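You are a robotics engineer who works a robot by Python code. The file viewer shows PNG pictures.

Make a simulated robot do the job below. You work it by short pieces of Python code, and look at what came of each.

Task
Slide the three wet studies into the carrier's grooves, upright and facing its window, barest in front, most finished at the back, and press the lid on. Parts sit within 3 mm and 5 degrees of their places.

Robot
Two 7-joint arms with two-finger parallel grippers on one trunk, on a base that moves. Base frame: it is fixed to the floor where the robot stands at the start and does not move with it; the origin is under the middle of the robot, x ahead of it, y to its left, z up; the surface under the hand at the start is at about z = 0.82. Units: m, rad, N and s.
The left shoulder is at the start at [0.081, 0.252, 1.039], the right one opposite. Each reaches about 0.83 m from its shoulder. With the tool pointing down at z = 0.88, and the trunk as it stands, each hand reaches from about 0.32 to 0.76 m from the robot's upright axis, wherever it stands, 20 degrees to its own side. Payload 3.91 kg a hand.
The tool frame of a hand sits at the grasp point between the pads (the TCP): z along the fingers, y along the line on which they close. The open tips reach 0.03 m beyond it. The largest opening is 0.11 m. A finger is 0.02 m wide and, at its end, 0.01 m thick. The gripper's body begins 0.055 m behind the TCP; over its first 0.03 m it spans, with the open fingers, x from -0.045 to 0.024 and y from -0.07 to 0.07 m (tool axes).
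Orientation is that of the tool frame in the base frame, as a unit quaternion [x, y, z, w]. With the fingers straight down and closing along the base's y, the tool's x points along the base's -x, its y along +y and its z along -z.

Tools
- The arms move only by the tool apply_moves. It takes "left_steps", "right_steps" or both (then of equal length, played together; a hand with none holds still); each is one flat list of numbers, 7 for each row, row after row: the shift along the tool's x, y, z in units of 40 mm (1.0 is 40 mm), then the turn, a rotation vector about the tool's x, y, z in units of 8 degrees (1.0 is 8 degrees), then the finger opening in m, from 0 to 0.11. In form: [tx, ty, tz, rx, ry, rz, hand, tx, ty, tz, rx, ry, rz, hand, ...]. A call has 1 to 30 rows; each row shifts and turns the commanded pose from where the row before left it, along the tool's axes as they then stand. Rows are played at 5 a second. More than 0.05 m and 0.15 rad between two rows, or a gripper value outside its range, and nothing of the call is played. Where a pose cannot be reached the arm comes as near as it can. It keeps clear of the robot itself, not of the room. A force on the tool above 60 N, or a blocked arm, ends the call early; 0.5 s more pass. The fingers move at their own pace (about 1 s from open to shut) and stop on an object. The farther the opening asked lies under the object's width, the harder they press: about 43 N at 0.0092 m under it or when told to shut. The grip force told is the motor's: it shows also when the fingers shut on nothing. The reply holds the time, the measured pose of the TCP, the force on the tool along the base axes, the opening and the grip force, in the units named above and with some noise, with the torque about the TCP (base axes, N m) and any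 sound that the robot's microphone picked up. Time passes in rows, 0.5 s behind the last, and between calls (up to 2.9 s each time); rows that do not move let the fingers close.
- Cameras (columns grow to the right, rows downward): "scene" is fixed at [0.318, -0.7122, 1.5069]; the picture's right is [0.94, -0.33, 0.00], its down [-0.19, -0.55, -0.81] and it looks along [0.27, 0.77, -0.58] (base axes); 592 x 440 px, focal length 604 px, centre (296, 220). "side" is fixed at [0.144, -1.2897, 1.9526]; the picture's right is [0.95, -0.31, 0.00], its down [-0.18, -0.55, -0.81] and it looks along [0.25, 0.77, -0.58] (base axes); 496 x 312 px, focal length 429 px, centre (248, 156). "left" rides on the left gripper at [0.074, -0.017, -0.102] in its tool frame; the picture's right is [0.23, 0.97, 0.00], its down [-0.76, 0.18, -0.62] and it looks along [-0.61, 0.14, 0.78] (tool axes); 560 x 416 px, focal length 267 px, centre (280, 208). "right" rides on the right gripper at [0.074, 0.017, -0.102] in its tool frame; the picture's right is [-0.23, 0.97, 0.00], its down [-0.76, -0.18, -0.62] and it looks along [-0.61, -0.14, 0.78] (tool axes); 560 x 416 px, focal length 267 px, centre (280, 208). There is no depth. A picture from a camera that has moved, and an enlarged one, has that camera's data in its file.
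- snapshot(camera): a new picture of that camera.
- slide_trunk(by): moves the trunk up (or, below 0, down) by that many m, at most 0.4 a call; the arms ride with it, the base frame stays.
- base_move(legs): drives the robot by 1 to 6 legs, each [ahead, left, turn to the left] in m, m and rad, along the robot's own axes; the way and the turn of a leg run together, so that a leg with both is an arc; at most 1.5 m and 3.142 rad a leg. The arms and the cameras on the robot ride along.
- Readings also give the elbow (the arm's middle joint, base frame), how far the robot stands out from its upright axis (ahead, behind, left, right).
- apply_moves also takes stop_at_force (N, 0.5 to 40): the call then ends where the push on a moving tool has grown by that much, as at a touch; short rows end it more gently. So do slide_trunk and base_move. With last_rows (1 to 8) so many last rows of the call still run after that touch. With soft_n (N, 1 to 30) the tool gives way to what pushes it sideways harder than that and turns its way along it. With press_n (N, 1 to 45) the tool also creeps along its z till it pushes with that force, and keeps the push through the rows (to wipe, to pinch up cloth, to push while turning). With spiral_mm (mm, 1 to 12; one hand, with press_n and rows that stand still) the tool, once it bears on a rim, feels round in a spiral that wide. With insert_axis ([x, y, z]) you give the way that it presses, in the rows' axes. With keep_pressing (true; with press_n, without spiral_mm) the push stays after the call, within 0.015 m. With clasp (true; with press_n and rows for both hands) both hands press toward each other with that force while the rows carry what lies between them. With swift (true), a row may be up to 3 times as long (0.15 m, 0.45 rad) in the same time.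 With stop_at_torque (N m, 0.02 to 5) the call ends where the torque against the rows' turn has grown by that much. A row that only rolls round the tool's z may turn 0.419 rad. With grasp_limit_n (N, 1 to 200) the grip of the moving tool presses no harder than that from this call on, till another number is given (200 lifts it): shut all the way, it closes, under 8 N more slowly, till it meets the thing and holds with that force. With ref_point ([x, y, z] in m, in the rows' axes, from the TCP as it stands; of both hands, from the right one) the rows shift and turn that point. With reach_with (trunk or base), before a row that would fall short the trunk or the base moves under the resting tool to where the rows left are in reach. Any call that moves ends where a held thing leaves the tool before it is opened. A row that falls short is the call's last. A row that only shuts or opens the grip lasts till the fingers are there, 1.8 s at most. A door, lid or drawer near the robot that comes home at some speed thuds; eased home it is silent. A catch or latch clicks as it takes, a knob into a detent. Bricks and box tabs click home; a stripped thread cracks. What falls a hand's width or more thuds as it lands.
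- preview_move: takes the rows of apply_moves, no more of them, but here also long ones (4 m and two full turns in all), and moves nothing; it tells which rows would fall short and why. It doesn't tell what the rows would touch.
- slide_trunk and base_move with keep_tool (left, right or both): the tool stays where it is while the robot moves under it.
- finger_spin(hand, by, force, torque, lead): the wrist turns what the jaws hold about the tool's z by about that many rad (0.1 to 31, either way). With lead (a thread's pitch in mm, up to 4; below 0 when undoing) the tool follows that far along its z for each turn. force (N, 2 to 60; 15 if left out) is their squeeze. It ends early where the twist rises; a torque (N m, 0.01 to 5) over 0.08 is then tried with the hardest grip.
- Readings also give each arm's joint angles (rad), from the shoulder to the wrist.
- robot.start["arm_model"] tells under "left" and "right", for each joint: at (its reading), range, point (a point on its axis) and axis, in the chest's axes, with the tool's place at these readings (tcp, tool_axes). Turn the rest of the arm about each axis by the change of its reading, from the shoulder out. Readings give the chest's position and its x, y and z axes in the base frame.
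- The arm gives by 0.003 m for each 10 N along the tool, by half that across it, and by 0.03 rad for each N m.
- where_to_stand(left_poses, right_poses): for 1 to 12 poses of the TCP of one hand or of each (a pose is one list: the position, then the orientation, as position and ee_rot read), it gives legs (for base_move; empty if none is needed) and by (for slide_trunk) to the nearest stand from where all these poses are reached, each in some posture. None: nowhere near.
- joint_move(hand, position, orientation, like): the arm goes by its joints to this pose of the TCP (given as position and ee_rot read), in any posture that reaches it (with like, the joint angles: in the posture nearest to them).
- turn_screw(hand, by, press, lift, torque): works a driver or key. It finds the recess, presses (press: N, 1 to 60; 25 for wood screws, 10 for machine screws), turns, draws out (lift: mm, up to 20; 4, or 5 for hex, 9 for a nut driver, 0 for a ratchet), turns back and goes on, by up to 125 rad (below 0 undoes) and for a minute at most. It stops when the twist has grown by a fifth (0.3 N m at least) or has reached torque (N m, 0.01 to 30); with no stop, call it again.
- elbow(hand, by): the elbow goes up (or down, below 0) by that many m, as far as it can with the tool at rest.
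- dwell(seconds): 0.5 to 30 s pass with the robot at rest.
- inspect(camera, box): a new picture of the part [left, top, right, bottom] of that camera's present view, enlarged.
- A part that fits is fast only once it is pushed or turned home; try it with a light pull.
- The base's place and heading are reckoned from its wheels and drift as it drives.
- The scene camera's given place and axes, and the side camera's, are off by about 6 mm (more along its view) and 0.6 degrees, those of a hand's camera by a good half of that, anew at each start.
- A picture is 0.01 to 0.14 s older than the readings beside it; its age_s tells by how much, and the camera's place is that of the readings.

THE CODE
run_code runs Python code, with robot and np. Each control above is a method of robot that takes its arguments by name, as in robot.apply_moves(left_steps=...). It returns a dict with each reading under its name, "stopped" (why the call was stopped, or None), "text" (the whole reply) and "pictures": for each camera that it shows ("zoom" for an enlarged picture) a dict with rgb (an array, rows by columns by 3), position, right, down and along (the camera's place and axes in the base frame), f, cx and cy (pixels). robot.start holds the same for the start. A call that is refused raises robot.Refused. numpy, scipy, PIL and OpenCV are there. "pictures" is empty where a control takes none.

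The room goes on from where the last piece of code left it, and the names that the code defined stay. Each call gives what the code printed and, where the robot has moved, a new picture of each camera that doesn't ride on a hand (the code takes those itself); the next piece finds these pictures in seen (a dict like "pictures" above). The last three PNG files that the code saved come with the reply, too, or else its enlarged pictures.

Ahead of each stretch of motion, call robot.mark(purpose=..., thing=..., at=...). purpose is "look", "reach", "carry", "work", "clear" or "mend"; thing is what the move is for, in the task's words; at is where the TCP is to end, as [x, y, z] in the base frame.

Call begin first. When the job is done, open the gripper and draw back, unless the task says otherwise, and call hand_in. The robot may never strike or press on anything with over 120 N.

Request:
begin()

```text
The code runs in /workdir/runs/start0.
clock: 0.0
left_position: [0.4294, 0.0482, 1.1865]
left_ee_rot: [0.0, 1.0, 0.0, 0.0]
left_force: [-0.1, -0.6, 0.1]
left_wrist_torque: [0.03, 0.01, -0.01]
left_gripper_width: 0.1096
left_gripper_force: 0.0
left_joint angles: [2.763, 0.258, -1.325, 1.41, -1.002, 2.011, -1.784]
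left_elbow: [0.3451, 0.3084, 1.2306]
right_position: [0.333, -0.2759, 1.2157]
right_ee_rot: [0.0, 1.0, 0.001, 0.001]
right_force: [0.0, 0.3, -0.4]
right_wrist_torque: [-0.01, -0.01, 0.01]
right_gripper_width: 0.1104
right_gripper_force: 0.0
right_joint angles: [0.578, 2.416, 0.74, 1.799, 2.602, -1.833, 0.726]
right_elbow: [0.1036, -0.459, 1.3015]
trunk travel left (down, up): [-0.3, 0.214]
robot x, y, heading: [-0.0009, -0.0007, 0.002]
stands out: [0.474, 0.316, 0.381, 0.539]
chest position: [0.0634, 0.0002, 1.05]
chest axes: [[0.8328, 0.0, -0.5536], [0.0, 1.0, 0.0], [0.5536, 0.0, 0.8328]]
at 0 s; pictures: scene, side
```

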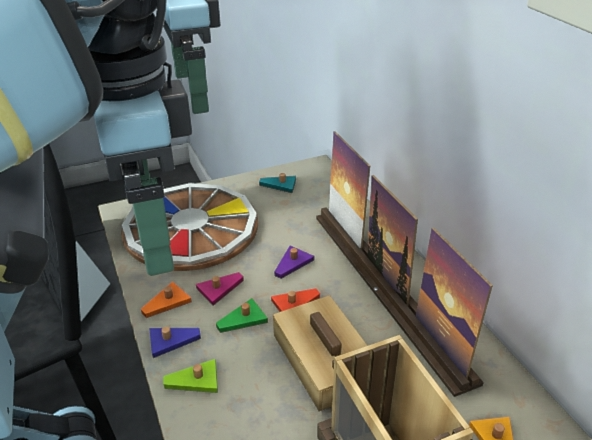

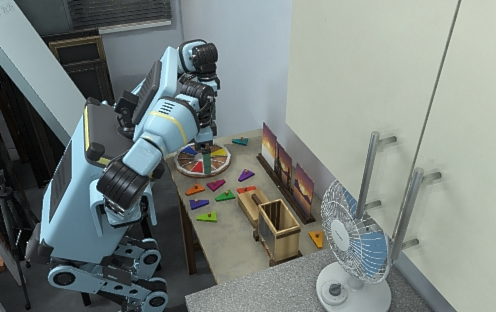

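```python
from PIL import Image
print(robot.start.keys())
print(robot.start['arm_model'])
def sv(p,name,scale=1):
    im=Image.fromarray(p['rgb'])
    if scale!=1: im=im.resize((int(im.width*scale),int(im.height*scale)),Image.LANCZOS)
    im.save(name)
r=robot.snapshot(camera='left'); L0=r['pictures']['left']; sv(L0,'l.png',2)
r=robot.snapshot(camera='right'); R0=r['pictures']['right']; sv(R0,'r.png',2)
r=robot.inspect(camera='scene',box=[300,110,520,410]); Z=r['pictures']['zoom']; sv(Z,'z.png'); print({k:v for k,v in Z.items() if k!='rgb'},Z['rgb'].shape)
```

```text
dict_keys(['stopped', 'text', 'clock', 'left_position', 'left_ee_rot', 'left_force', 'left_wrist_torque', 'left_gripper_width', 'left_gripper_force', 'left_joint angles', 'left_elbow', 'right_position', 'right_ee_rot', 'right_force', 'right_wrist_torque', 'right_gripper_width', 'right_gripper_force', 'right_joint angles', 'right_elbow', 'trunk travel left (down, up)', 'robot x, y, heading', 'stands out', 'chest position', 'chest axes', 'pictures', 'arm_model'])
{'left': {'at': [2.76251, 0.25883, -1.32436, 1.41005, -1.00112, 2.00992, -1.78355], 'range': [[-1.15192, 2.96706], [-0.40143, 2.56563], [-2.56563, 2.56563], [0.03491, 2.51327], [-2.86234, 2.86234], [-2.00713, 2.00713], [-3.00197, 3.00197]], 'point': [[0.02, 0.182, 0.0], [0.02, 0.252, 0.0], [0.0557, 0.2775, 0.0897], [0.135, 0.309, 0.3085], [0.1388, 0.2342, 0.3788], [0.1229, 0.0494, 0.475], [0.1534, 0.0494, 0.4292]], 'axis': [[0.0, -1.0, 0.0], [-0.929, 0.0, 0.3701], [-0.3578, -0.2559, -0.8981], [0.924, -0.2359, -0.3009], [0.0759, 0.8844, -0.4604], [0.8139, 0.2118, 0.541], [-0.5536, 0.0003, 0.8328]], 'slides': [False, False, False, False, False, False, False], 'tcp': [0.2281, 0.0494, 0.3168], 'tool_axes': [[-0.8328, -0.0006, -0.5536], [-0.0004, 1.0, -0.0006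], [0.5536, -0.0003, -0.8328]]}, 'right': {'at': [0.57805, 2.41623, 0.74019, 1.80031, 2.60281, -1.8326, 0.72693], 'range': [[-1.15192, 2.96706], [-0.40143, 2.56563], [-2.56563, 2.56563], [0.03491, 2.51327], [-2.86234, 2.86234], [-2.00713, 2.00713], [-3.00197, 3.00197]], 'point': [[0.02, -0.182, 0.0], [0.02, -0.252, 0.0], [-0.0208, -0.3182, 0.0626], [-0.1048, -0.4576, 0.2319], [-0.0693, -0.4104, 0.316], [0.0262, -0.2762, 0.4445], [0.0567, -0.2762, 0.3987]], 'axis': [[0.0, -1.0, 0.0], [-0.8376, 0.0, -0.5463], [-0.4088, -0.6633, 0.6268], [-0.8325, 0.5525, 0.0417], [0.4571, 0.6424, 0.6152], [0.5539, -0.7468, 0.3682], [0.5539, 0.0003, -0.8326]], 'slides': [False, False, False, False, False, False, False], 'tcp': [0.1314, -0.2762, 0.2863], 'tool_axes': [[-0.8326, -0.0007, -0.5539], [-0.0007, 1.0, -0.0002], [0.5539, 0.0003, -0.8326]]}}
{'position': array([ 0.318 , -0.7122,  1.5069]), 'right': array([ 0.9441, -0.3297,  0.    ]), 'down': array([-0.1918, -0.5493, -0.8133]), 'along': array([ 0.2681,  0.7678, -0.5818]), 'f': 886.5, 'cx': 157.9, 'cy': 161.3, 'age_s': 0.033} (440, 592, 3)
at 0 s; pictures: l.png, r.png, z.png
```

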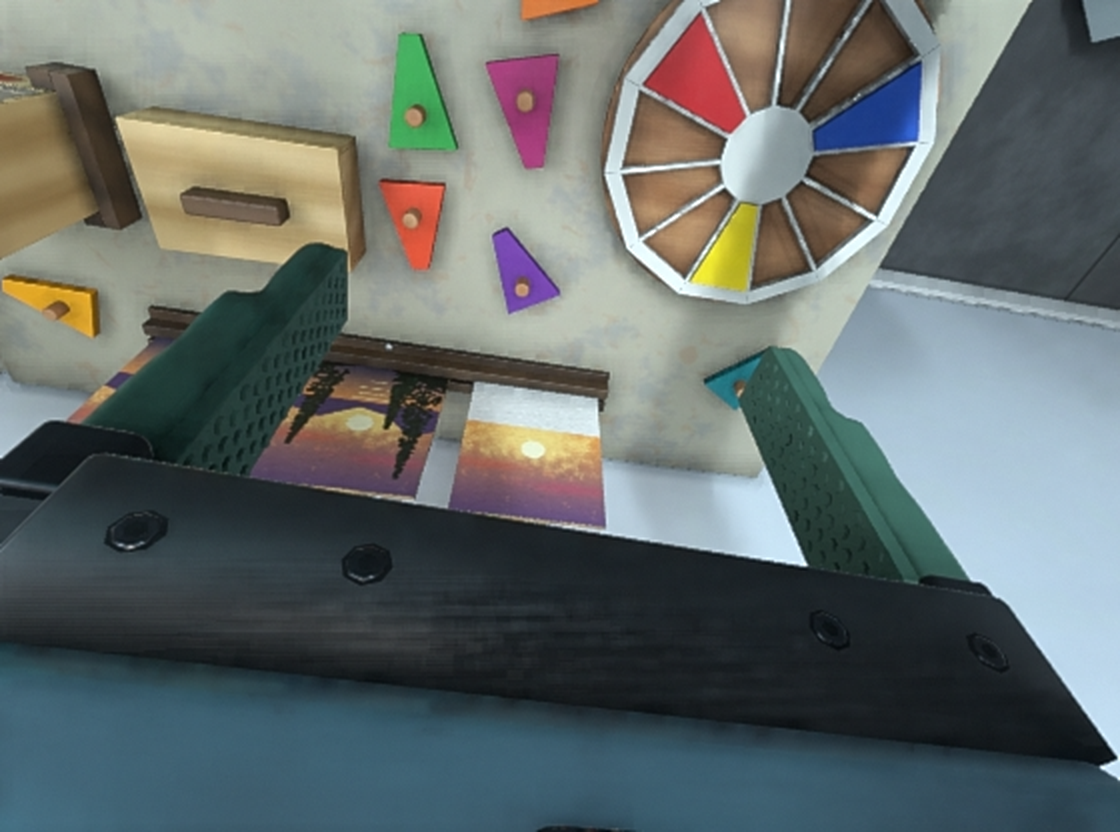

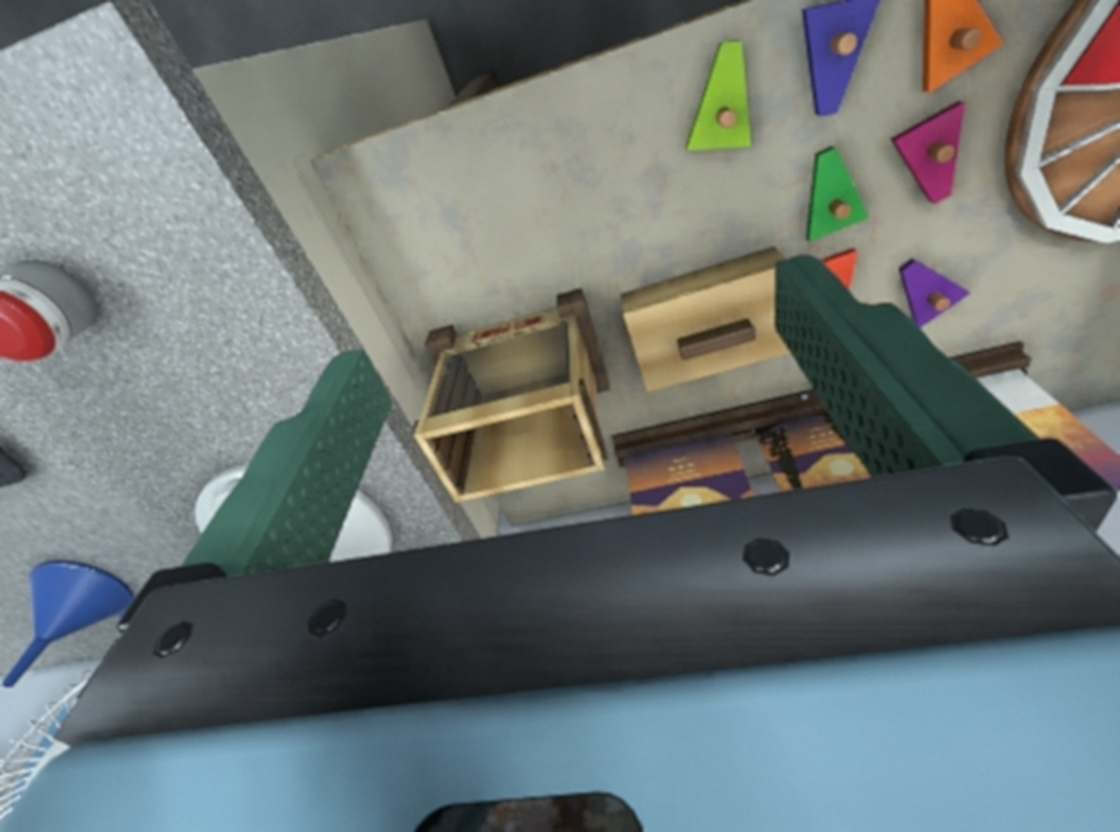

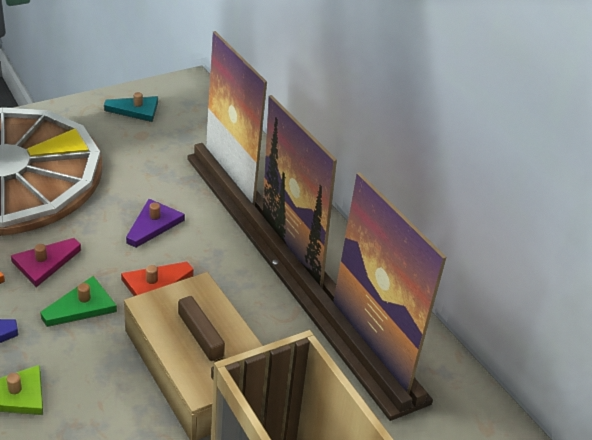

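```python
def zoom(cam,box,name,scale=2):
    r=robot.inspect(camera=cam,box=box); Z=r['pictures']['zoom']; sv(Z,name,scale); return Z
Zs1=zoom('scene',[310,320,470,440],'a.png')
Zd1=zoom('side',[235,185,325,275],'b.png')
Zr1=zoom('right',[195,135,325,255],'c.png')
for Z in (Zs1,Zd1,Zr1): print({k:v for k,v in Z.items() if k!='rgb'},Z['rgb'].shape)
```

```text
{'position': array([ 0.318 , -0.7122,  1.5069]), 'right': array([ 0.9441, -0.3297,  0.    ]), 'down': array([-0.1918, -0.5493, -0.8133]), 'along': array([ 0.2681,  0.7678, -0.5818]), 'f': 2216.3, 'cx': -48.7, 'cy': -366.7, 'age_s': 0.033} (440, 592, 3)
{'position': array([ 0.144 , -1.2897,  1.9526]), 'right': array([ 0.9505, -0.3107,  0.    ]), 'down': array([-0.1813, -0.5547, -0.8121]), 'along': array([ 0.2523,  0.7719, -0.5836]), 'f': 1485.8, 'cx': 137.1, 'cy': -100.5, 'age_s': 0.038} (312, 496, 3)
{'position': array([ 0.2574, -0.2605,  1.3186]), 'right': array([0.2268, 0.9739, 0.001 ]), 'down': array([ 0.7616, -0.1781,  0.6231]), 'along': array([ 0.6071, -0.1406, -0.7822]), 'f': 925.4, 'cx': 349.3, 'cy': 253.1, 'age_s': 0.04} (416, 560, 3)
at 0 s; pictures: a.png, b.png, c.png
```

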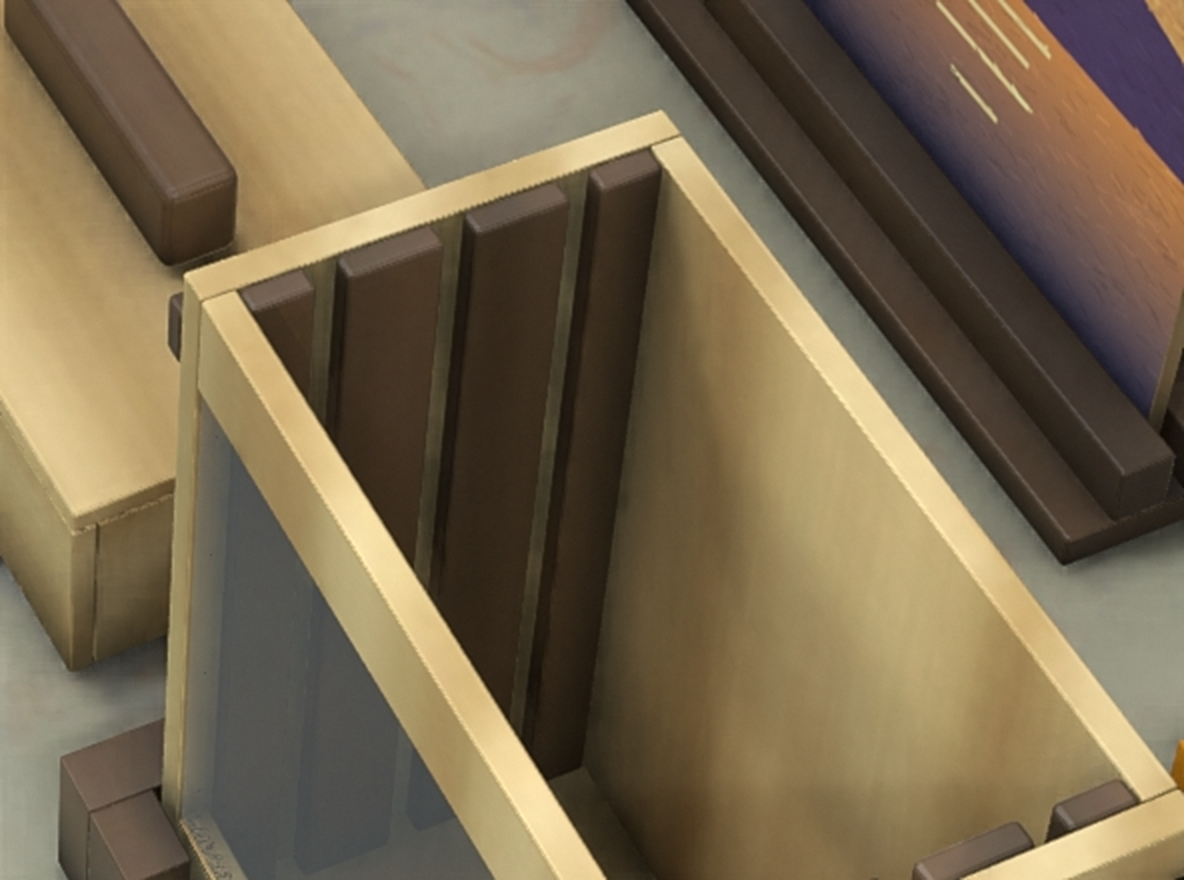

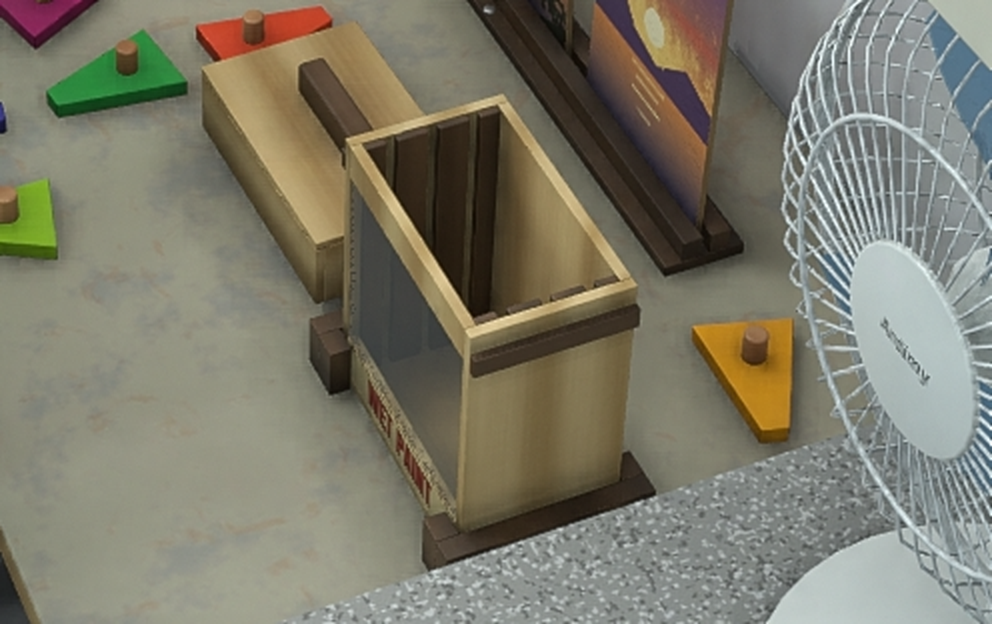

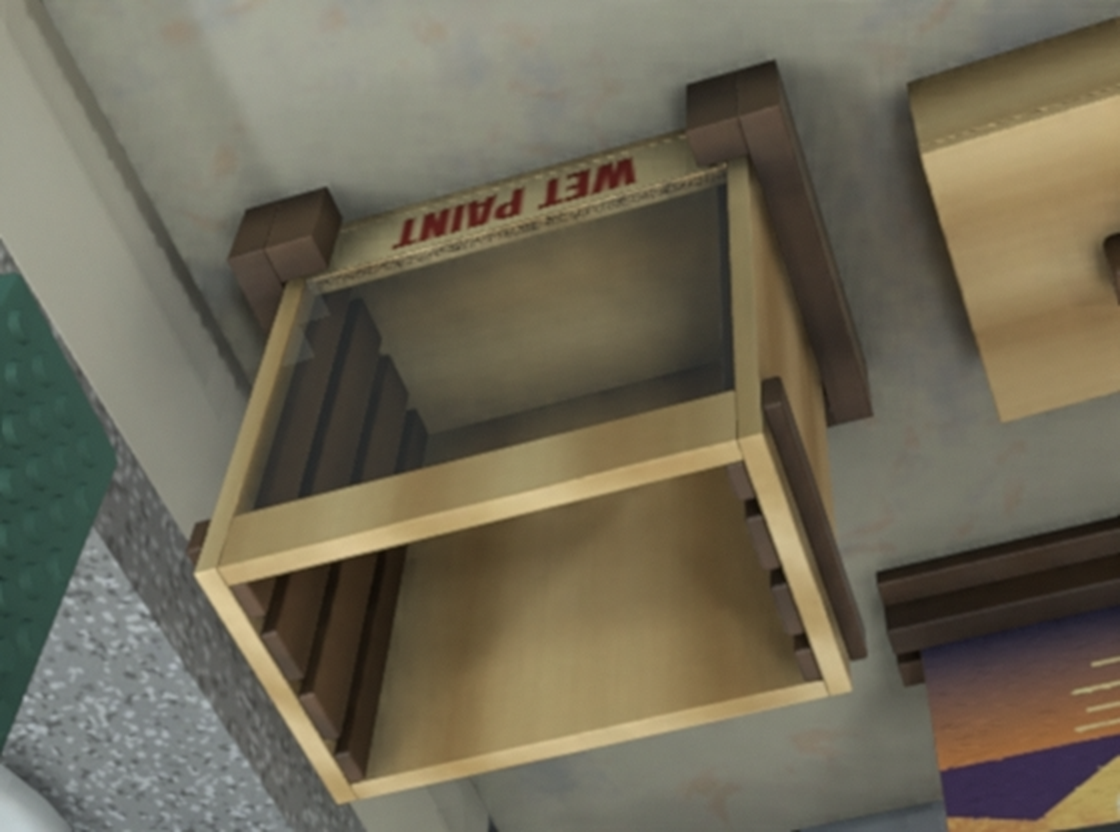

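```python
Zs2=zoom('scene',[305,120,435,310],'a.png')
Zs3=zoom('scene',[400,215,510,405],'b.png')
Zs4=zoom('scene',[255,285,405,415],'c.png')
```

```text
at 0 s; pictures: a.png, b.png, c.png
```

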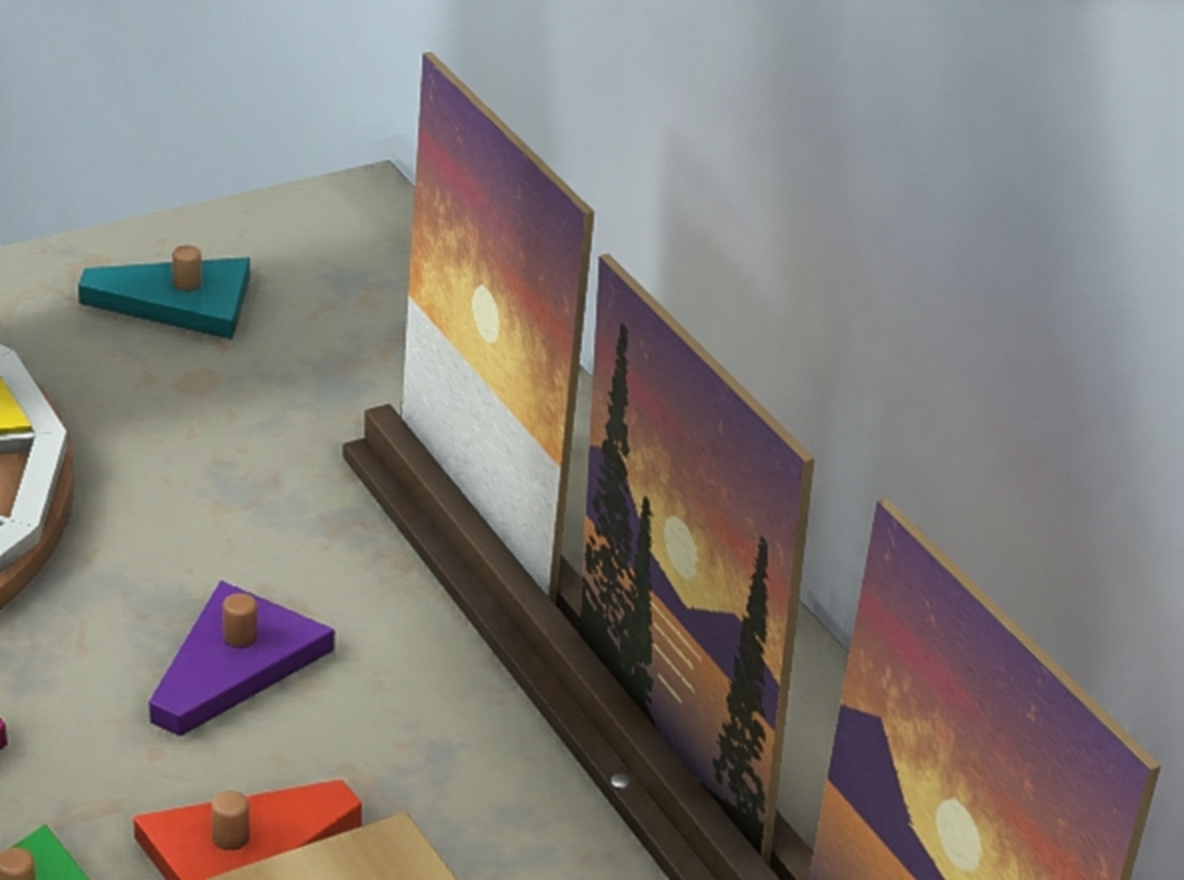

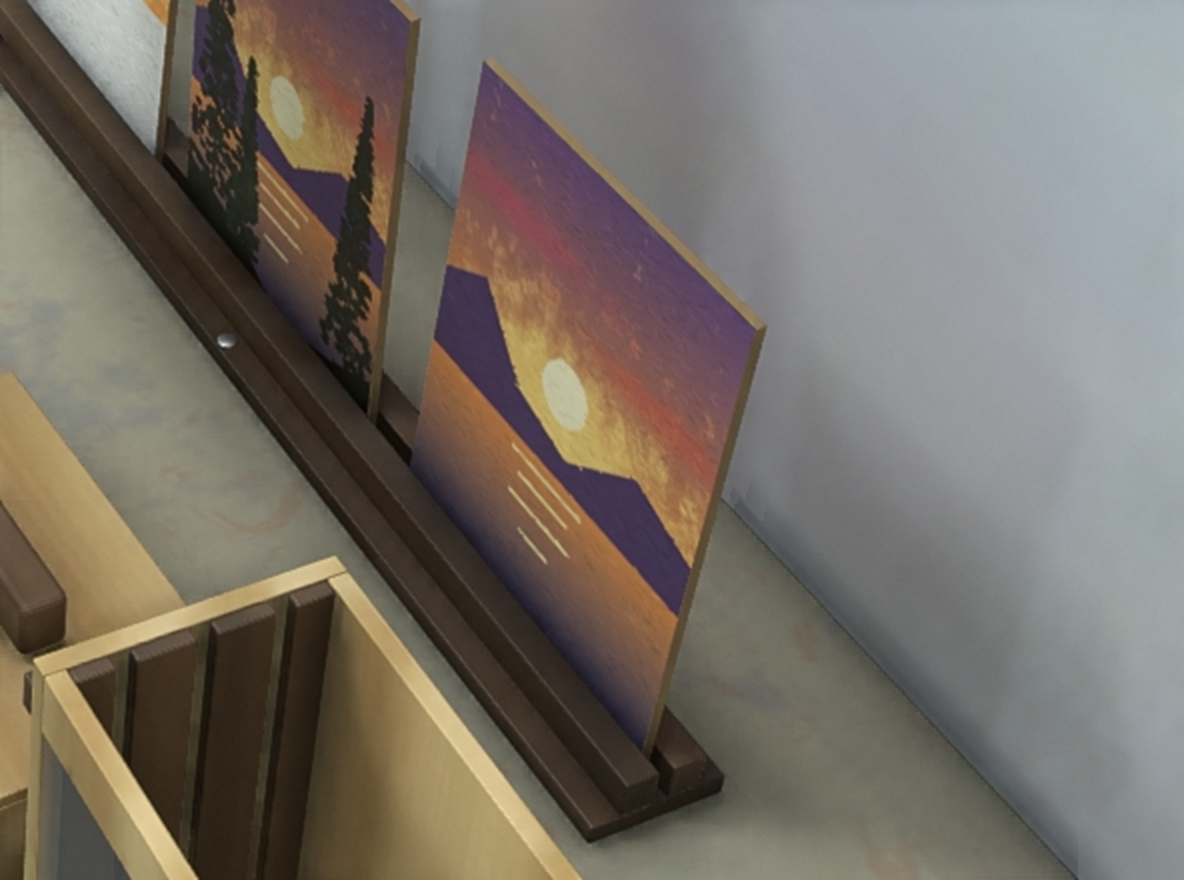

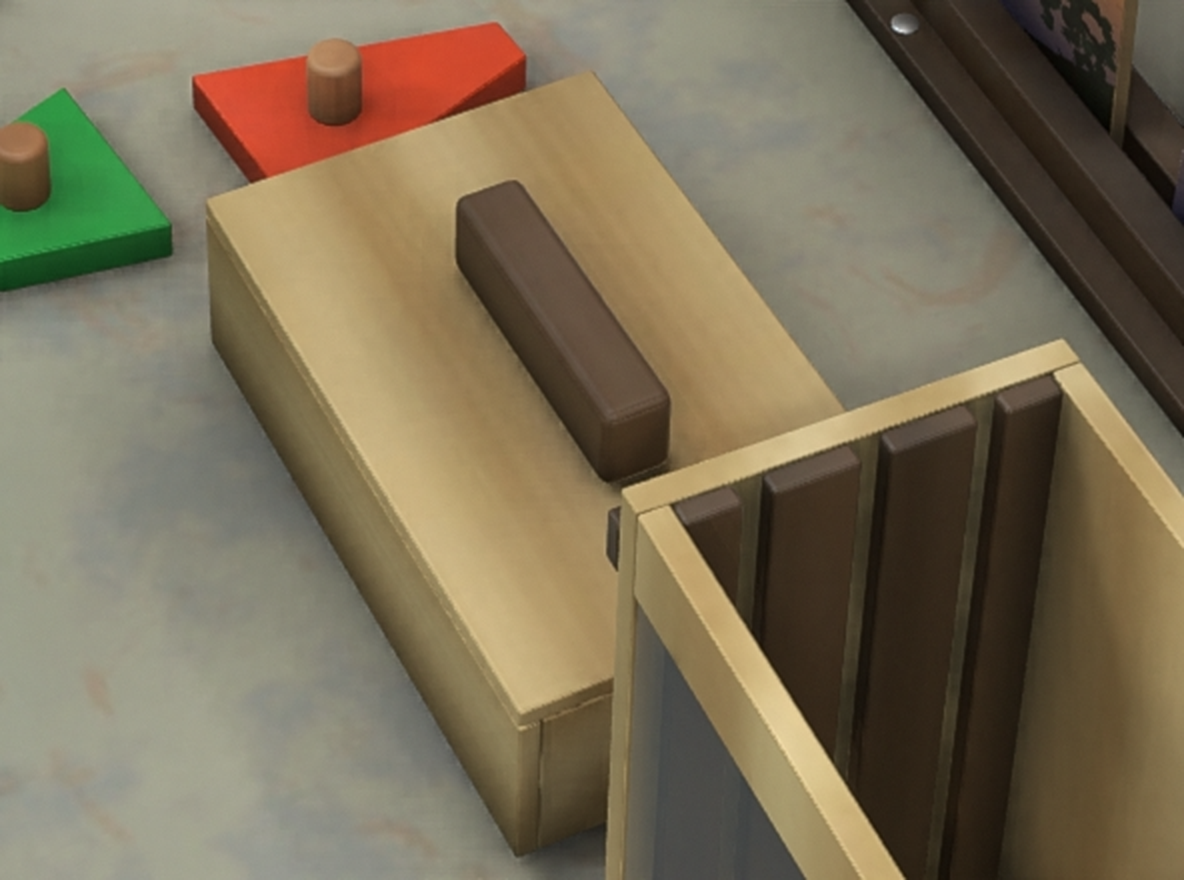

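```python
Zd2=zoom('side',[230,115,330,230],'a.png')
Zl1=zoom('left',[100,160,320,280],'b.png')
Zl2=zoom('left',[0,20,200,180],'c.png')
```

```text
at 0 s; pictures: a.png, b.png, c.png
```

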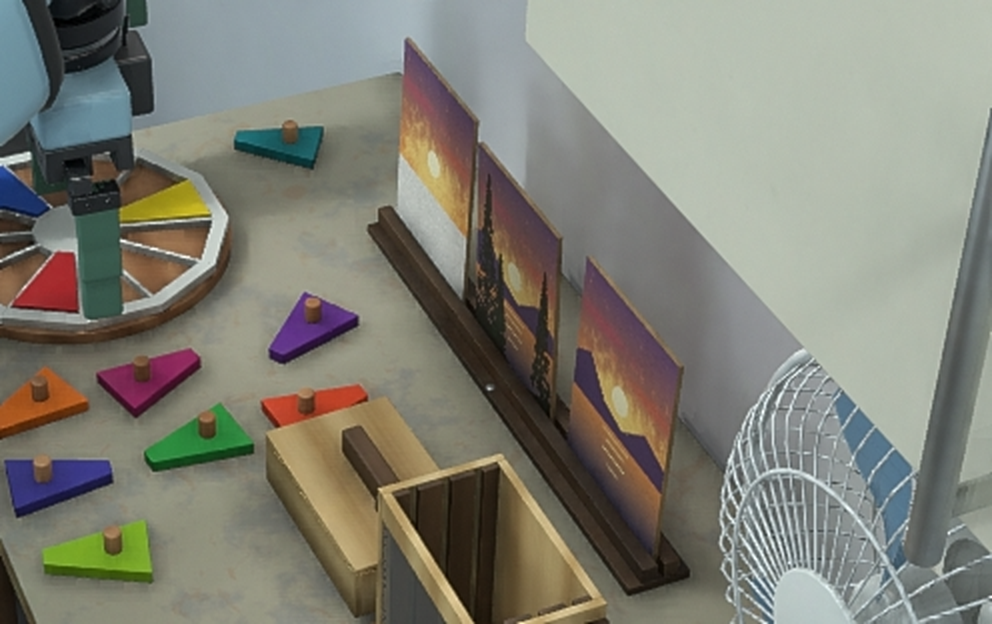

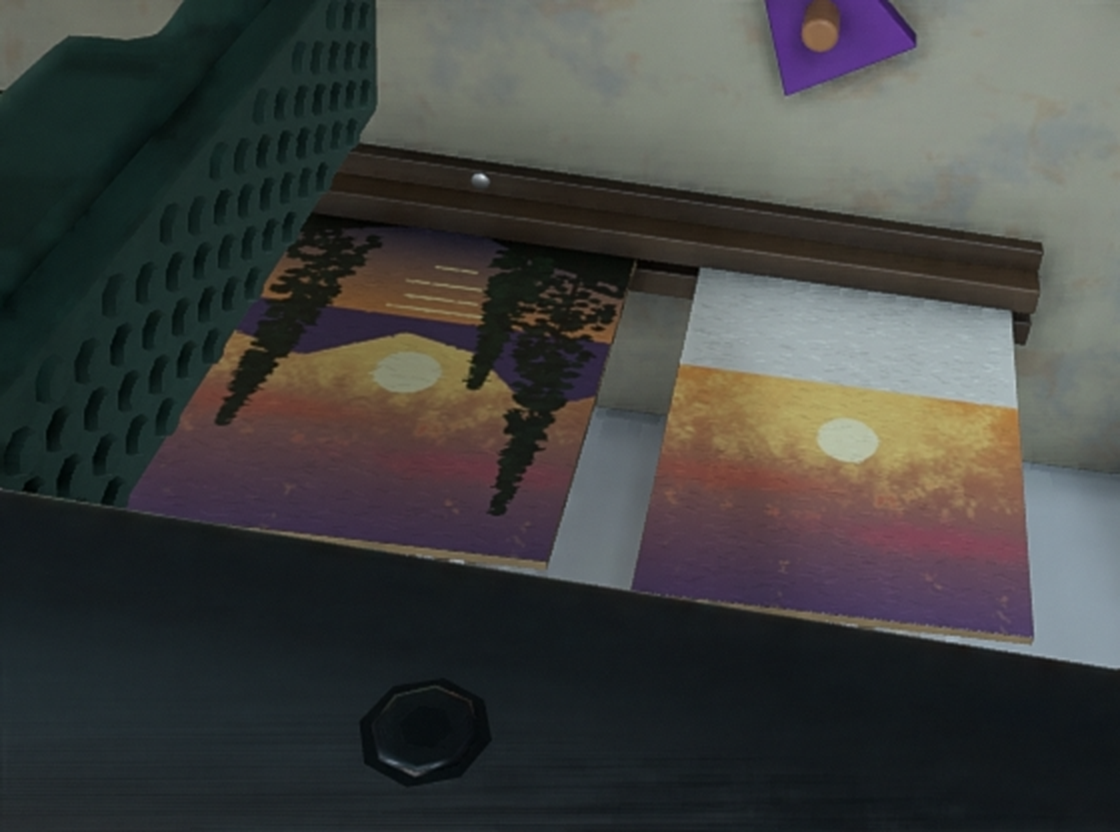

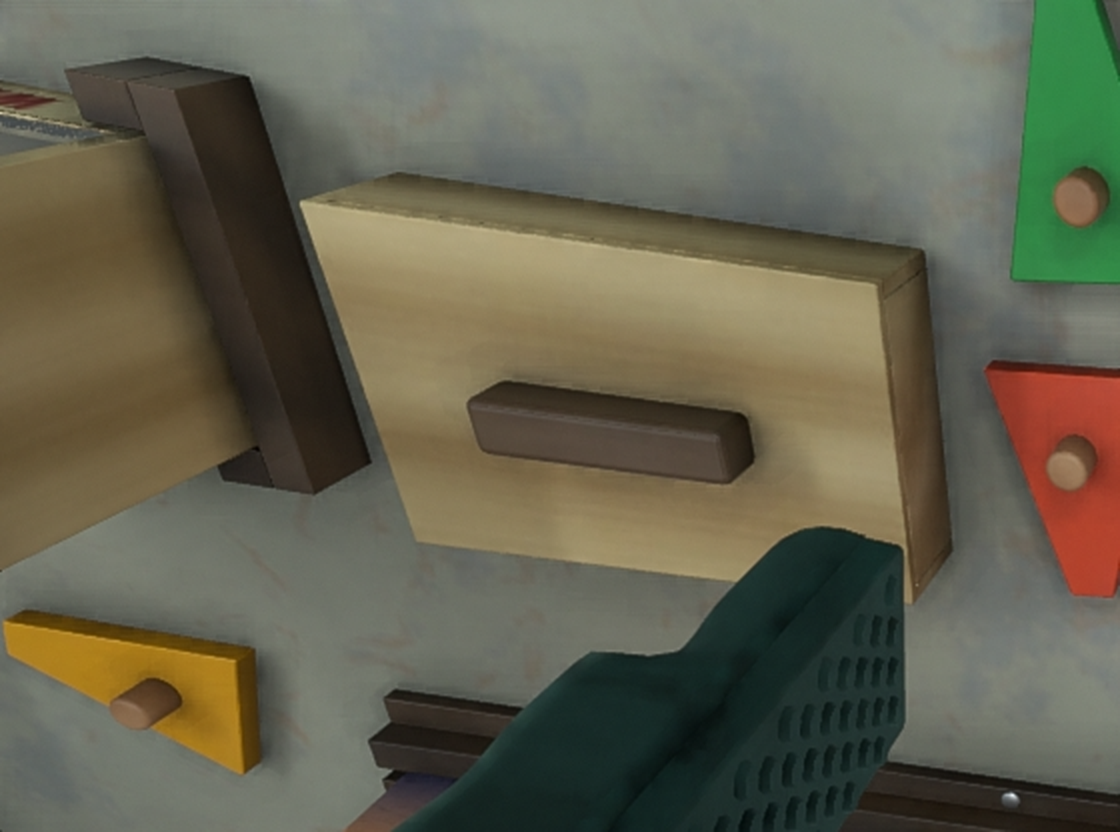

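```python
from scipy.optimize import least_squares
from scipy.spatial.transform import Rotation as Rot
np.set_printoptions(precision=4,suppress=True,linewidth=150)
PIC={}
def reg(name,p,cam): PIC[name]=dict(p,cam=cam)
for n,p,c in [('Zs1',Zs1,'scene'),('Zs2',Zs2,'scene'),('Zs3',Zs3,'scene'),('Zs4',Zs4,'scene'),('Zd1',Zd1,'side'),('Zd2',Zd2,'side'),('Zl1',Zl1,'left'),('Zl2',Zl2,'left'),('L0',L0,'left'),('R0',R0,'right'),('Zr1',Zr1,'right')]: reg(n,p,c)
OBS={
'A_tl':[('Zs2',424,54),('Zd2',405,39),('Zl1',1033,636)],
'A_tr':[('Zs2',587,214),('Zd2',475,122),('Zl1',632,591)],
'C_tl':[('Zs2',600,258),('Zd2',479,144),('Zl1',548,564)],
'C_tr':[('Zs2',805,463),('Zd2',558,238),('Zs3',412,21)],
'B_tl':[('Zs2',878,503),('Zs3',484,63),('Zd2',587,258)],
'B_tr':[('Zs2',1150,770),('Zs3',757,330),('Zd2',678,367)],
'A_sun':[('Zs2',485,314),('Zd2',433,164),('Zl1',848,440)],
'C_sun':[('Zs2',681,548),('Zd2',514,275),('Zl1',408,372),('R0',845,467)],
'B_sun':[('Zs3',565,395),('Zd2',621,406),('Zd1',654,33),('R0',692,505)],
'screw':[('Zs2',620,781),('Zs3',227,341),('Zs4',904,23),('Zd2',489,387),('Zl1',480,180),('Zl2',1010,799),('R0',805,397)],
'cFL':[('Zs1',185,273),('Zs4',622,490),('Zd1',346,139),('Zr1',762,433)],
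'cBL':[('Zs1',663,111),('Zs4',1062,340),('Zd1',503,94),('Zr1',851,691)],
'cFR':[('Zd1',467,335),('Zr1',195,573)],
'cBR':[('Zd1',636,286),('Zr1',338,803)],
'lFL':[('Zs4',207,201),('Zd1',202,68),('Zl2',878,284)],
'lBL':[('Zs4',592,71),('Zd1',355,21),('Zl2',912,603)],
'lFR':[('Zs4',520,716),('Zd1',316,245),('Zl2',301,203),('Zr1',922,152)],
'lBR':[('Zl2',417,541),('Zr1',1003,421)],
'lFRb':[('Zs4',519,856),('Zd1',318,303),('Zl2',399,173),('Zr1',908,85)],
'lFLb':[('Zs4',211,343),('Zl2',923,250),('Zd1',203,124)],
'kpur':[('Zs2',240,604),('Zd2',313,302),('Zl1',819,35),('R0',941,302)],
'kred':[('Zs2',231,803),('Zs4',333,54),('Zd1',253,16),('Zl2',1068,467)],
'kgrn':[('Zs4',22,138),('Zd1',126,47),('Zl2',1080,199),('R0',843,211)],
'kyel':[('Zd1',756,334),('Zl2',130,710)],
'rkR':[('Zs3',590,842),('Zs1',1066,565),('Zd1',666,276),('Zr1',877,571),('Zl2',397,689)],
'rkL':[('Zs2',343,457),('Zd2',368,233),('Zl1',1042,242),('R0',1024,342)],
'hFL':[('Zs4',457,202),('Zl2',720,433)],
'hFR':[('Zs4',604,420),('Zl2',469,404)],
'ftL':[('Zs1',61,758),('Zd1',310,320),('Zr1',779,105),('Zl2',175,89)],
}
CAMS=['scene','side','left','right']
CE={c:np.zeros(6) for c in CAMS}
def camRT(p,e=None):
    R=np.array([p['right'],p['down'],p['along']],float).T
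    U,_,Vt=np.linalg.svd(R); R=U@Vt
    t=np.array(p['position'],float)
    if e is None: e=CE[p['cam']]
    return R@Rot.from_rotvec(e[3:]).as_matrix(), t+R@e[:3]
def proj(p,X,e=None):
    R,t=camRT(p,e); c=(np.atleast_2d(X)-t)@R
    return np.squeeze(np.c_[p['f']*c[:,0]/c[:,2]+p['cx'],p['f']*c[:,1]/c[:,2]+p['cy']])
def ray(p,u,v,e=None):
    R,t=camRT(p,e); d=R@np.array([(u-p['cx'])/p['f'],(v-p['cy'])/p['f'],1]); return t,d/np.linalg.norm(d)
def tri(obs):
    A=np.zeros((3,3));b=np.zeros(3)
    for n,u,v in obs:
        t,d=ray(PIC[n],u/2,v/2); M=np.eye(3)-np.outer(d,d); A+=M;b+=M@t
    return np.linalg.solve(A,b)
def hit(n,u,v,ax,val):
    t,d=ray(PIC[n],u/2,v/2); return t+d*(val-t[ax])/d[ax]
def bundle(OBS,extra=None,show=True):
    names=list(OBS); x0=np.concatenate([np.concatenate([CE[c] for c in CAMS])]+[tri(OBS[n]) for n in names])
    sig={'scene':(.005,.008),'side':(.005,.008),'left':(.0025,.004),'right':(.0025,.004)}
    def res(x):
        E={c:x[6*i:6*i+6] for i,c in enumerate(CAMS)}; out=[]
        RT={n:camRT(p,E[p['cam']]) for n,p in PIC.items()}
        P={n:x[24+3*i:27+3*i] for i,n in enumerate(names)}
        for n in names:
            for pn,u,v in OBS[n]:
                p=PIC[pn];R,t=RT[pn];c=(P[n]-t)@R
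                out+= [(p['f']*c[0]/c[2]+p['cx']-u/2)/0.9,(p['f']*c[1]/c[2]+p['cy']-v/2)/0.9]
        for c in CAMS: out+=list(E[c][:3]/sig[c][0])+list(E[c][3:]/sig[c][1])
        if extra: out+=list(extra(P))
        return np.array(out)
    s=least_squares(res,x0,loss='soft_l1',x_scale=0.001)
    for i,c in enumerate(CAMS): CE[c]=s.x[6*i:6*i+6]
    P={n:s.x[24+3*i:27+3*i] for i,n in enumerate(names)}
    if show:
        print(CE, s.cost)
        for n in names: print(n,P[n],[round(float(np.linalg.norm(proj(PIC[pn],P[n])*2-[u,v])),1) for pn,u,v in OBS[n]])
    return P
P=bundle(OBS)
```

```text
{'scene': array([-0.0013,  0.004 , -0.001 , -0.0087, -0.0094,  0.0069]), 'side': array([-0.0013,  0.0001,  0.0002, -0.0062, -0.0021,  0.0061]), 'left': array([-0.0008,  0.0006,  0.0015, -0.0085,  0.0001, -0.0102]), 'right': array([ 0.0007,  0.0001, -0.0017,  0.0014,  0.0017,  0.0021])} 29.913033661907388
A_tl [0.6749 0.1442 1.0139] [1.3, 0.1, 1.1]
A_tr [0.6843 0.02   1.0133] [0.6, 0.1, 0.6]
C_tl [ 0.6776 -0.0058  1.0129] [1.2, 1.0, 1.9]
C_tr [ 0.6853 -0.1325  1.0141] [1.3, 1.0, 0.8]
B_tl [ 0.6965 -0.1561  1.0125] [0.2, 0.2, 0.6]
B_tr [ 0.7029 -0.2841  1.0158] [0.3, 0.3, 0.1]
A_sun [0.6766 0.0821 0.9372] [0.4, 0.2, 0.3]
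C_sun [ 0.6828 -0.0685  0.9361] [1.0, 1.8, 0.3, 2.8]
B_sun [ 0.6987 -0.2185  0.9347] [1.8, 3.7, 4.1, 4.1]
screw [ 0.6674 -0.0699  0.8381] [0.5, 0.6, 0.7, 1.1, 0.2, 0.3, 0.9]
cFL [ 0.4978 -0.3001  0.9867] [0.8, 0.4, 0.1, 0.6]
cBL [ 0.5804 -0.295   0.9872] [0.8, 1.0, 0.4, 0.2]
cFR [ 0.506  -0.4384  0.988 ] [0.1, 0.0]
cBR [ 0.5895 -0.4335  0.9871] [0.7, 0.4]
lFL [ 0.4839 -0.1037  0.8725] [0.1, 0.3, 0.1]
lBL [ 0.5766 -0.0948  0.8736] [0.3, 0.8, 0.2]
lFR [ 0.4993 -0.2531  0.8721] [0.4, 0.5, 2.2, 1.1]
lBR [ 0.592  -0.2432  0.8733] [0.4, 0.4]
lFRb [ 0.4997 -0.253   0.8293] [0.7, 1.3, 1.1, 1.5]
lFLb [ 0.4834 -0.1042  0.8296] [2.0, 2.7, 2.6]
kpur [0.5672 0.0455 0.8569] [0.5, 0.6, 1.0, 3.9]
kred [ 0.5295 -0.0529  0.8563] [1.9, 1.3, 0.3, 2.8]
kgrn [ 0.4543 -0.0545  0.8557] [2.4, 0.9, 2.9, 2.1]
kyel [ 0.6927 -0.3672  0.855 ] [2.1, 1.4]
rkR [ 0.6797 -0.2924  0.8291] [1.3, 0.5, 0.8, 1.3, 1.1]
rkL [0.6477 0.1516 0.8314] [0.7, 1.6, 0.1, 2.5]
hFL [ 0.5276 -0.141   0.8926] [0.0, 0.0]
hFR [ 0.5344 -0.2073  0.893 ] [1.5, 4.1]
ftL [ 0.4836 -0.2884  0.8579] [0.4, 0.7, 0.5, 1.0]
at 0 s; pictures: none, as the robot has not moved
```

```python
Zs5=zoom('scene',[472,0,592,90],'a.png'); reg('Zs5',Zs5,'scene')
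Zd3=zoom('side',[250,0,496,312],'b.png'); reg('Zd3',Zd3,'side')
Zd4=zoom('side',[20,20,260,312],'c.png'); reg('Zd4',Zd4,'side')
```

```text
at 0 s; pictures: a.png, b.png, c.png
```

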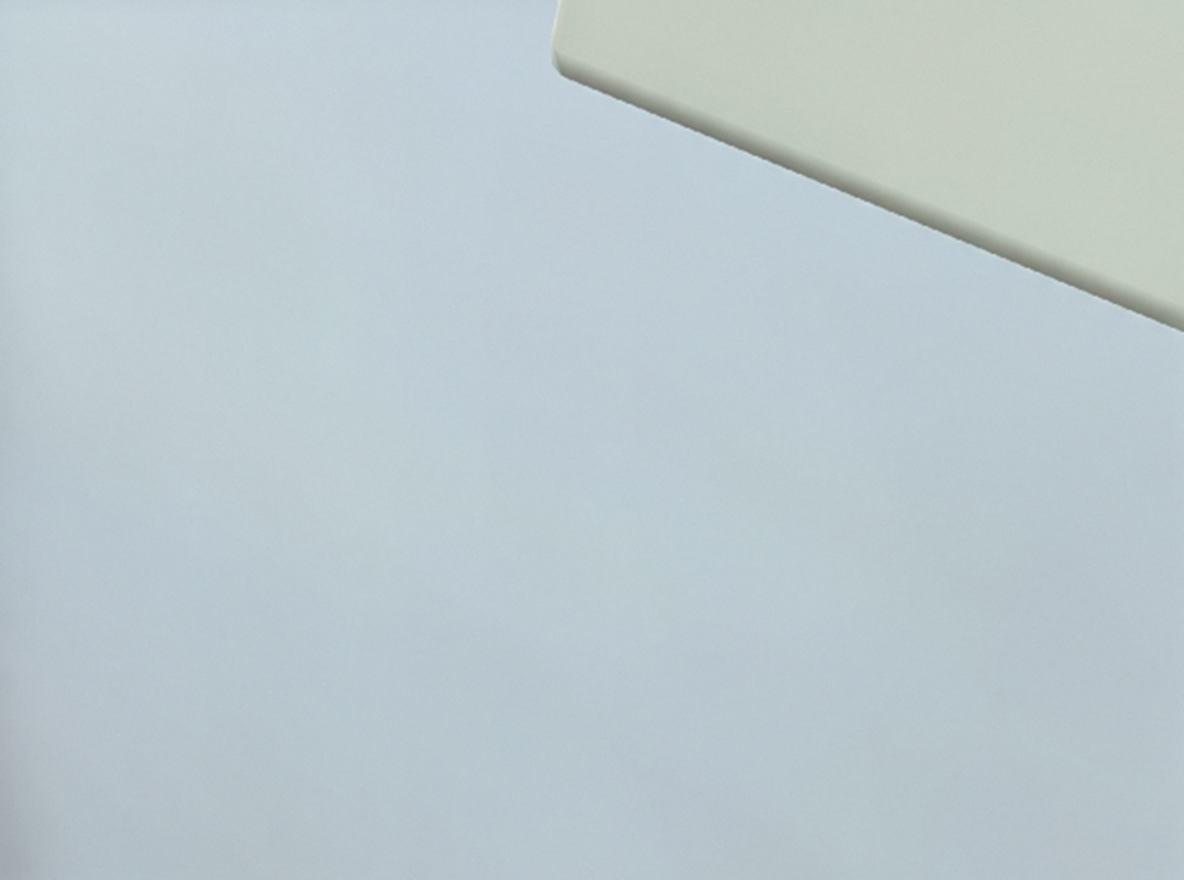

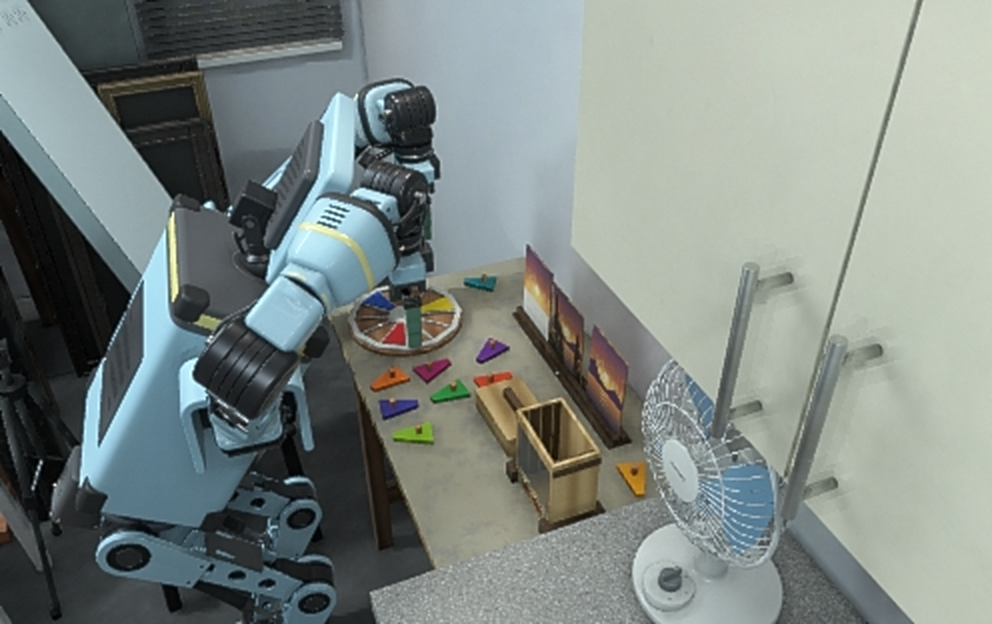

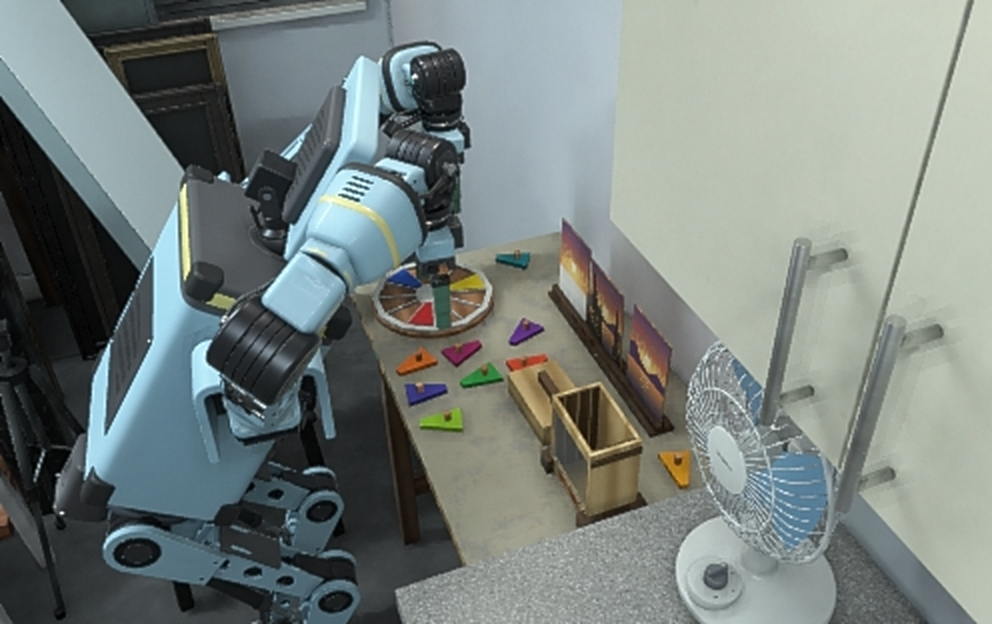

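```python
o=[('Zs5',555,72),('Zd2',526,42)]
X=tri(o); print('cab corner',X,[proj(PIC[n],X)*2 for n,_,_ in o])
print('cab edge',hit('Zs5',1184,328,2,X[2]),hit('Zd2',810,350,2,X[2]), hit('Zd3',910,624,2,X[2]))
# counter corner
o=[('Zd3',371,591),('R0',112,2)]; Xc=tri(o); print('counter corner',Xc,[proj(PIC[n],Xc)*2 for n,_,_ in o])
print('counter edge',hit('Zd1',840,437,2,Xc[2]),hit('R0',455,540,2,Xc[2]))
print('fan base',hit('Zd3',705,590,2,Xc[2]+.02),hit('R0',295,530,2,Xc[2]+.02))
for yy in (-.6,-.65,-.7): print('fan hub',hit('Zd3',680,470,1,yy),'rim',hit('Zd3',672,360,1,yy))
print('wall',hit('Zs2',390,160,2,.829),hit('Zs3',725,497,2,.829),hit('Zs3',1075,878,2,.829))
print('table corner',hit('R0',312,160,2,.829))
```

```text
cab corner [ 0.4893 -0.5047  1.4265] [array([557.4592,  74.7729]), array([525.759 ,  41.7233])]
cab edge [ 0.492  -0.5396  1.4265] [ 0.5059 -0.7311  1.4265] [ 0.5223 -1.0426  1.4265]
counter corner [ 0.2018 -0.5188  0.9173] [array([370.383 , 591.0765]), array([112.9321,   3.8352])]
counter edge [ 0.6709 -0.4893  0.9173] [ 0.7219 -0.494   0.9173]
fan base [ 0.6424 -0.6793  0.9373] [ 0.6418 -0.6474  0.9373]
fan hub [ 0.6238 -0.6     1.1025] rim [ 0.5863 -0.6     1.3027]
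fan hub [ 0.5889 -0.65    1.1642] rim [ 0.5541 -0.65    1.3498]
fan hub [ 0.554  -0.7     1.2259] rim [ 0.522  -0.7     1.3969]
wall [0.7553 0.3745 0.829 ] [ 0.7946 -0.1858  0.829 ] [ 0.8041 -0.3492  0.829 ]
table corner [ 0.3179 -0.4884  0.829 ]
at 0 s; pictures: none, as the robot has not moved
```

```python
def Rdown(yaw_deg):  # yaw 0: tool x along -X
    return Rot.from_euler('z',yaw_deg,degrees=True)*Rot.from_quat([0,1,0,0])
for yaw in (3.6-90,3.6+90):
    q=list(Rdown(yaw).as_quat())
    pts=[[.675,.082,1.025],[.675,.082,1.075],[.685,-.069,1.025],[.695,-.22,1.025],[.695,-.22,1.075],[.522,-.368,1.20],[.564,-.366,1.20],[.522,-.368,1.025],[.538,-.174,.90],[.543,-.367,1.09]]
    r=robot.where_to_stand(right_poses=[p+q for p in pts]); print(yaw,r['text'])
    r=robot.where_to_stand(right_poses=[p+q for p in pts[2:]]); print(yaw,r['text'])
    r=robot.where_to_stand(right_poses=[p+q for p in pts[5:]]); print(yaw,r['text'])
    r=robot.where_to_stand(left_poses=[p+q for p in pts[:2]]); print('left',yaw,r['text'])
```

```text
-86.4 legs: [[0.15, 0.0, 0.0], [0.0, 0.0, 0.262]]
by: 0.1
-86.4 legs: [[0.15, 0.0, 0.0]]
by: 0.0
-86.4 legs: [[0.075, 0.0, 0.0]]
by: 0.1
left -86.4 legs: [[0.15, -0.075, 0.0]]
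by: 0.0
93.6 legs: [[0.15, 0.0, 0.0], [0.0, 0.0, 0.262]]
by: 0.1
93.6 legs: [[0.15, 0.0, 0.0]]
by: 0.0
93.6 legs: [[0.075, 0.0, 0.0]]
by: 0.1
left 93.6 legs: [[0.15, -0.075, 0.0]]
by: 0.0
at 0 s; pictures: scene, side
```

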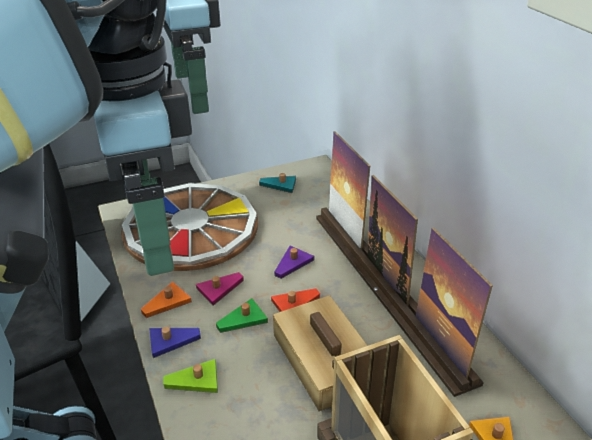

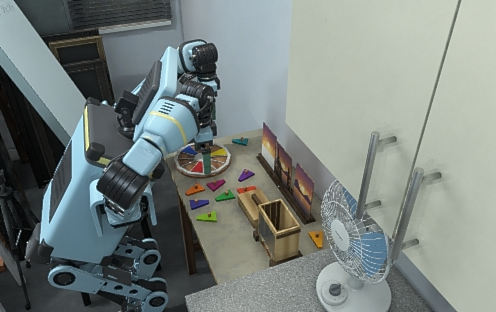

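```python
Zd5=zoom('side',[60,170,250,312],'a.png'); reg('Zd5',Zd5,'side')
Zs6=zoom('scene',[0,180,260,440],'b.png'); reg('Zs6',Zs6,'scene')
print(robot.start['stands out'])
```

```text
[0.474, 0.316, 0.381, 0.539]
at 0 s; pictures: a.png, b.png
```

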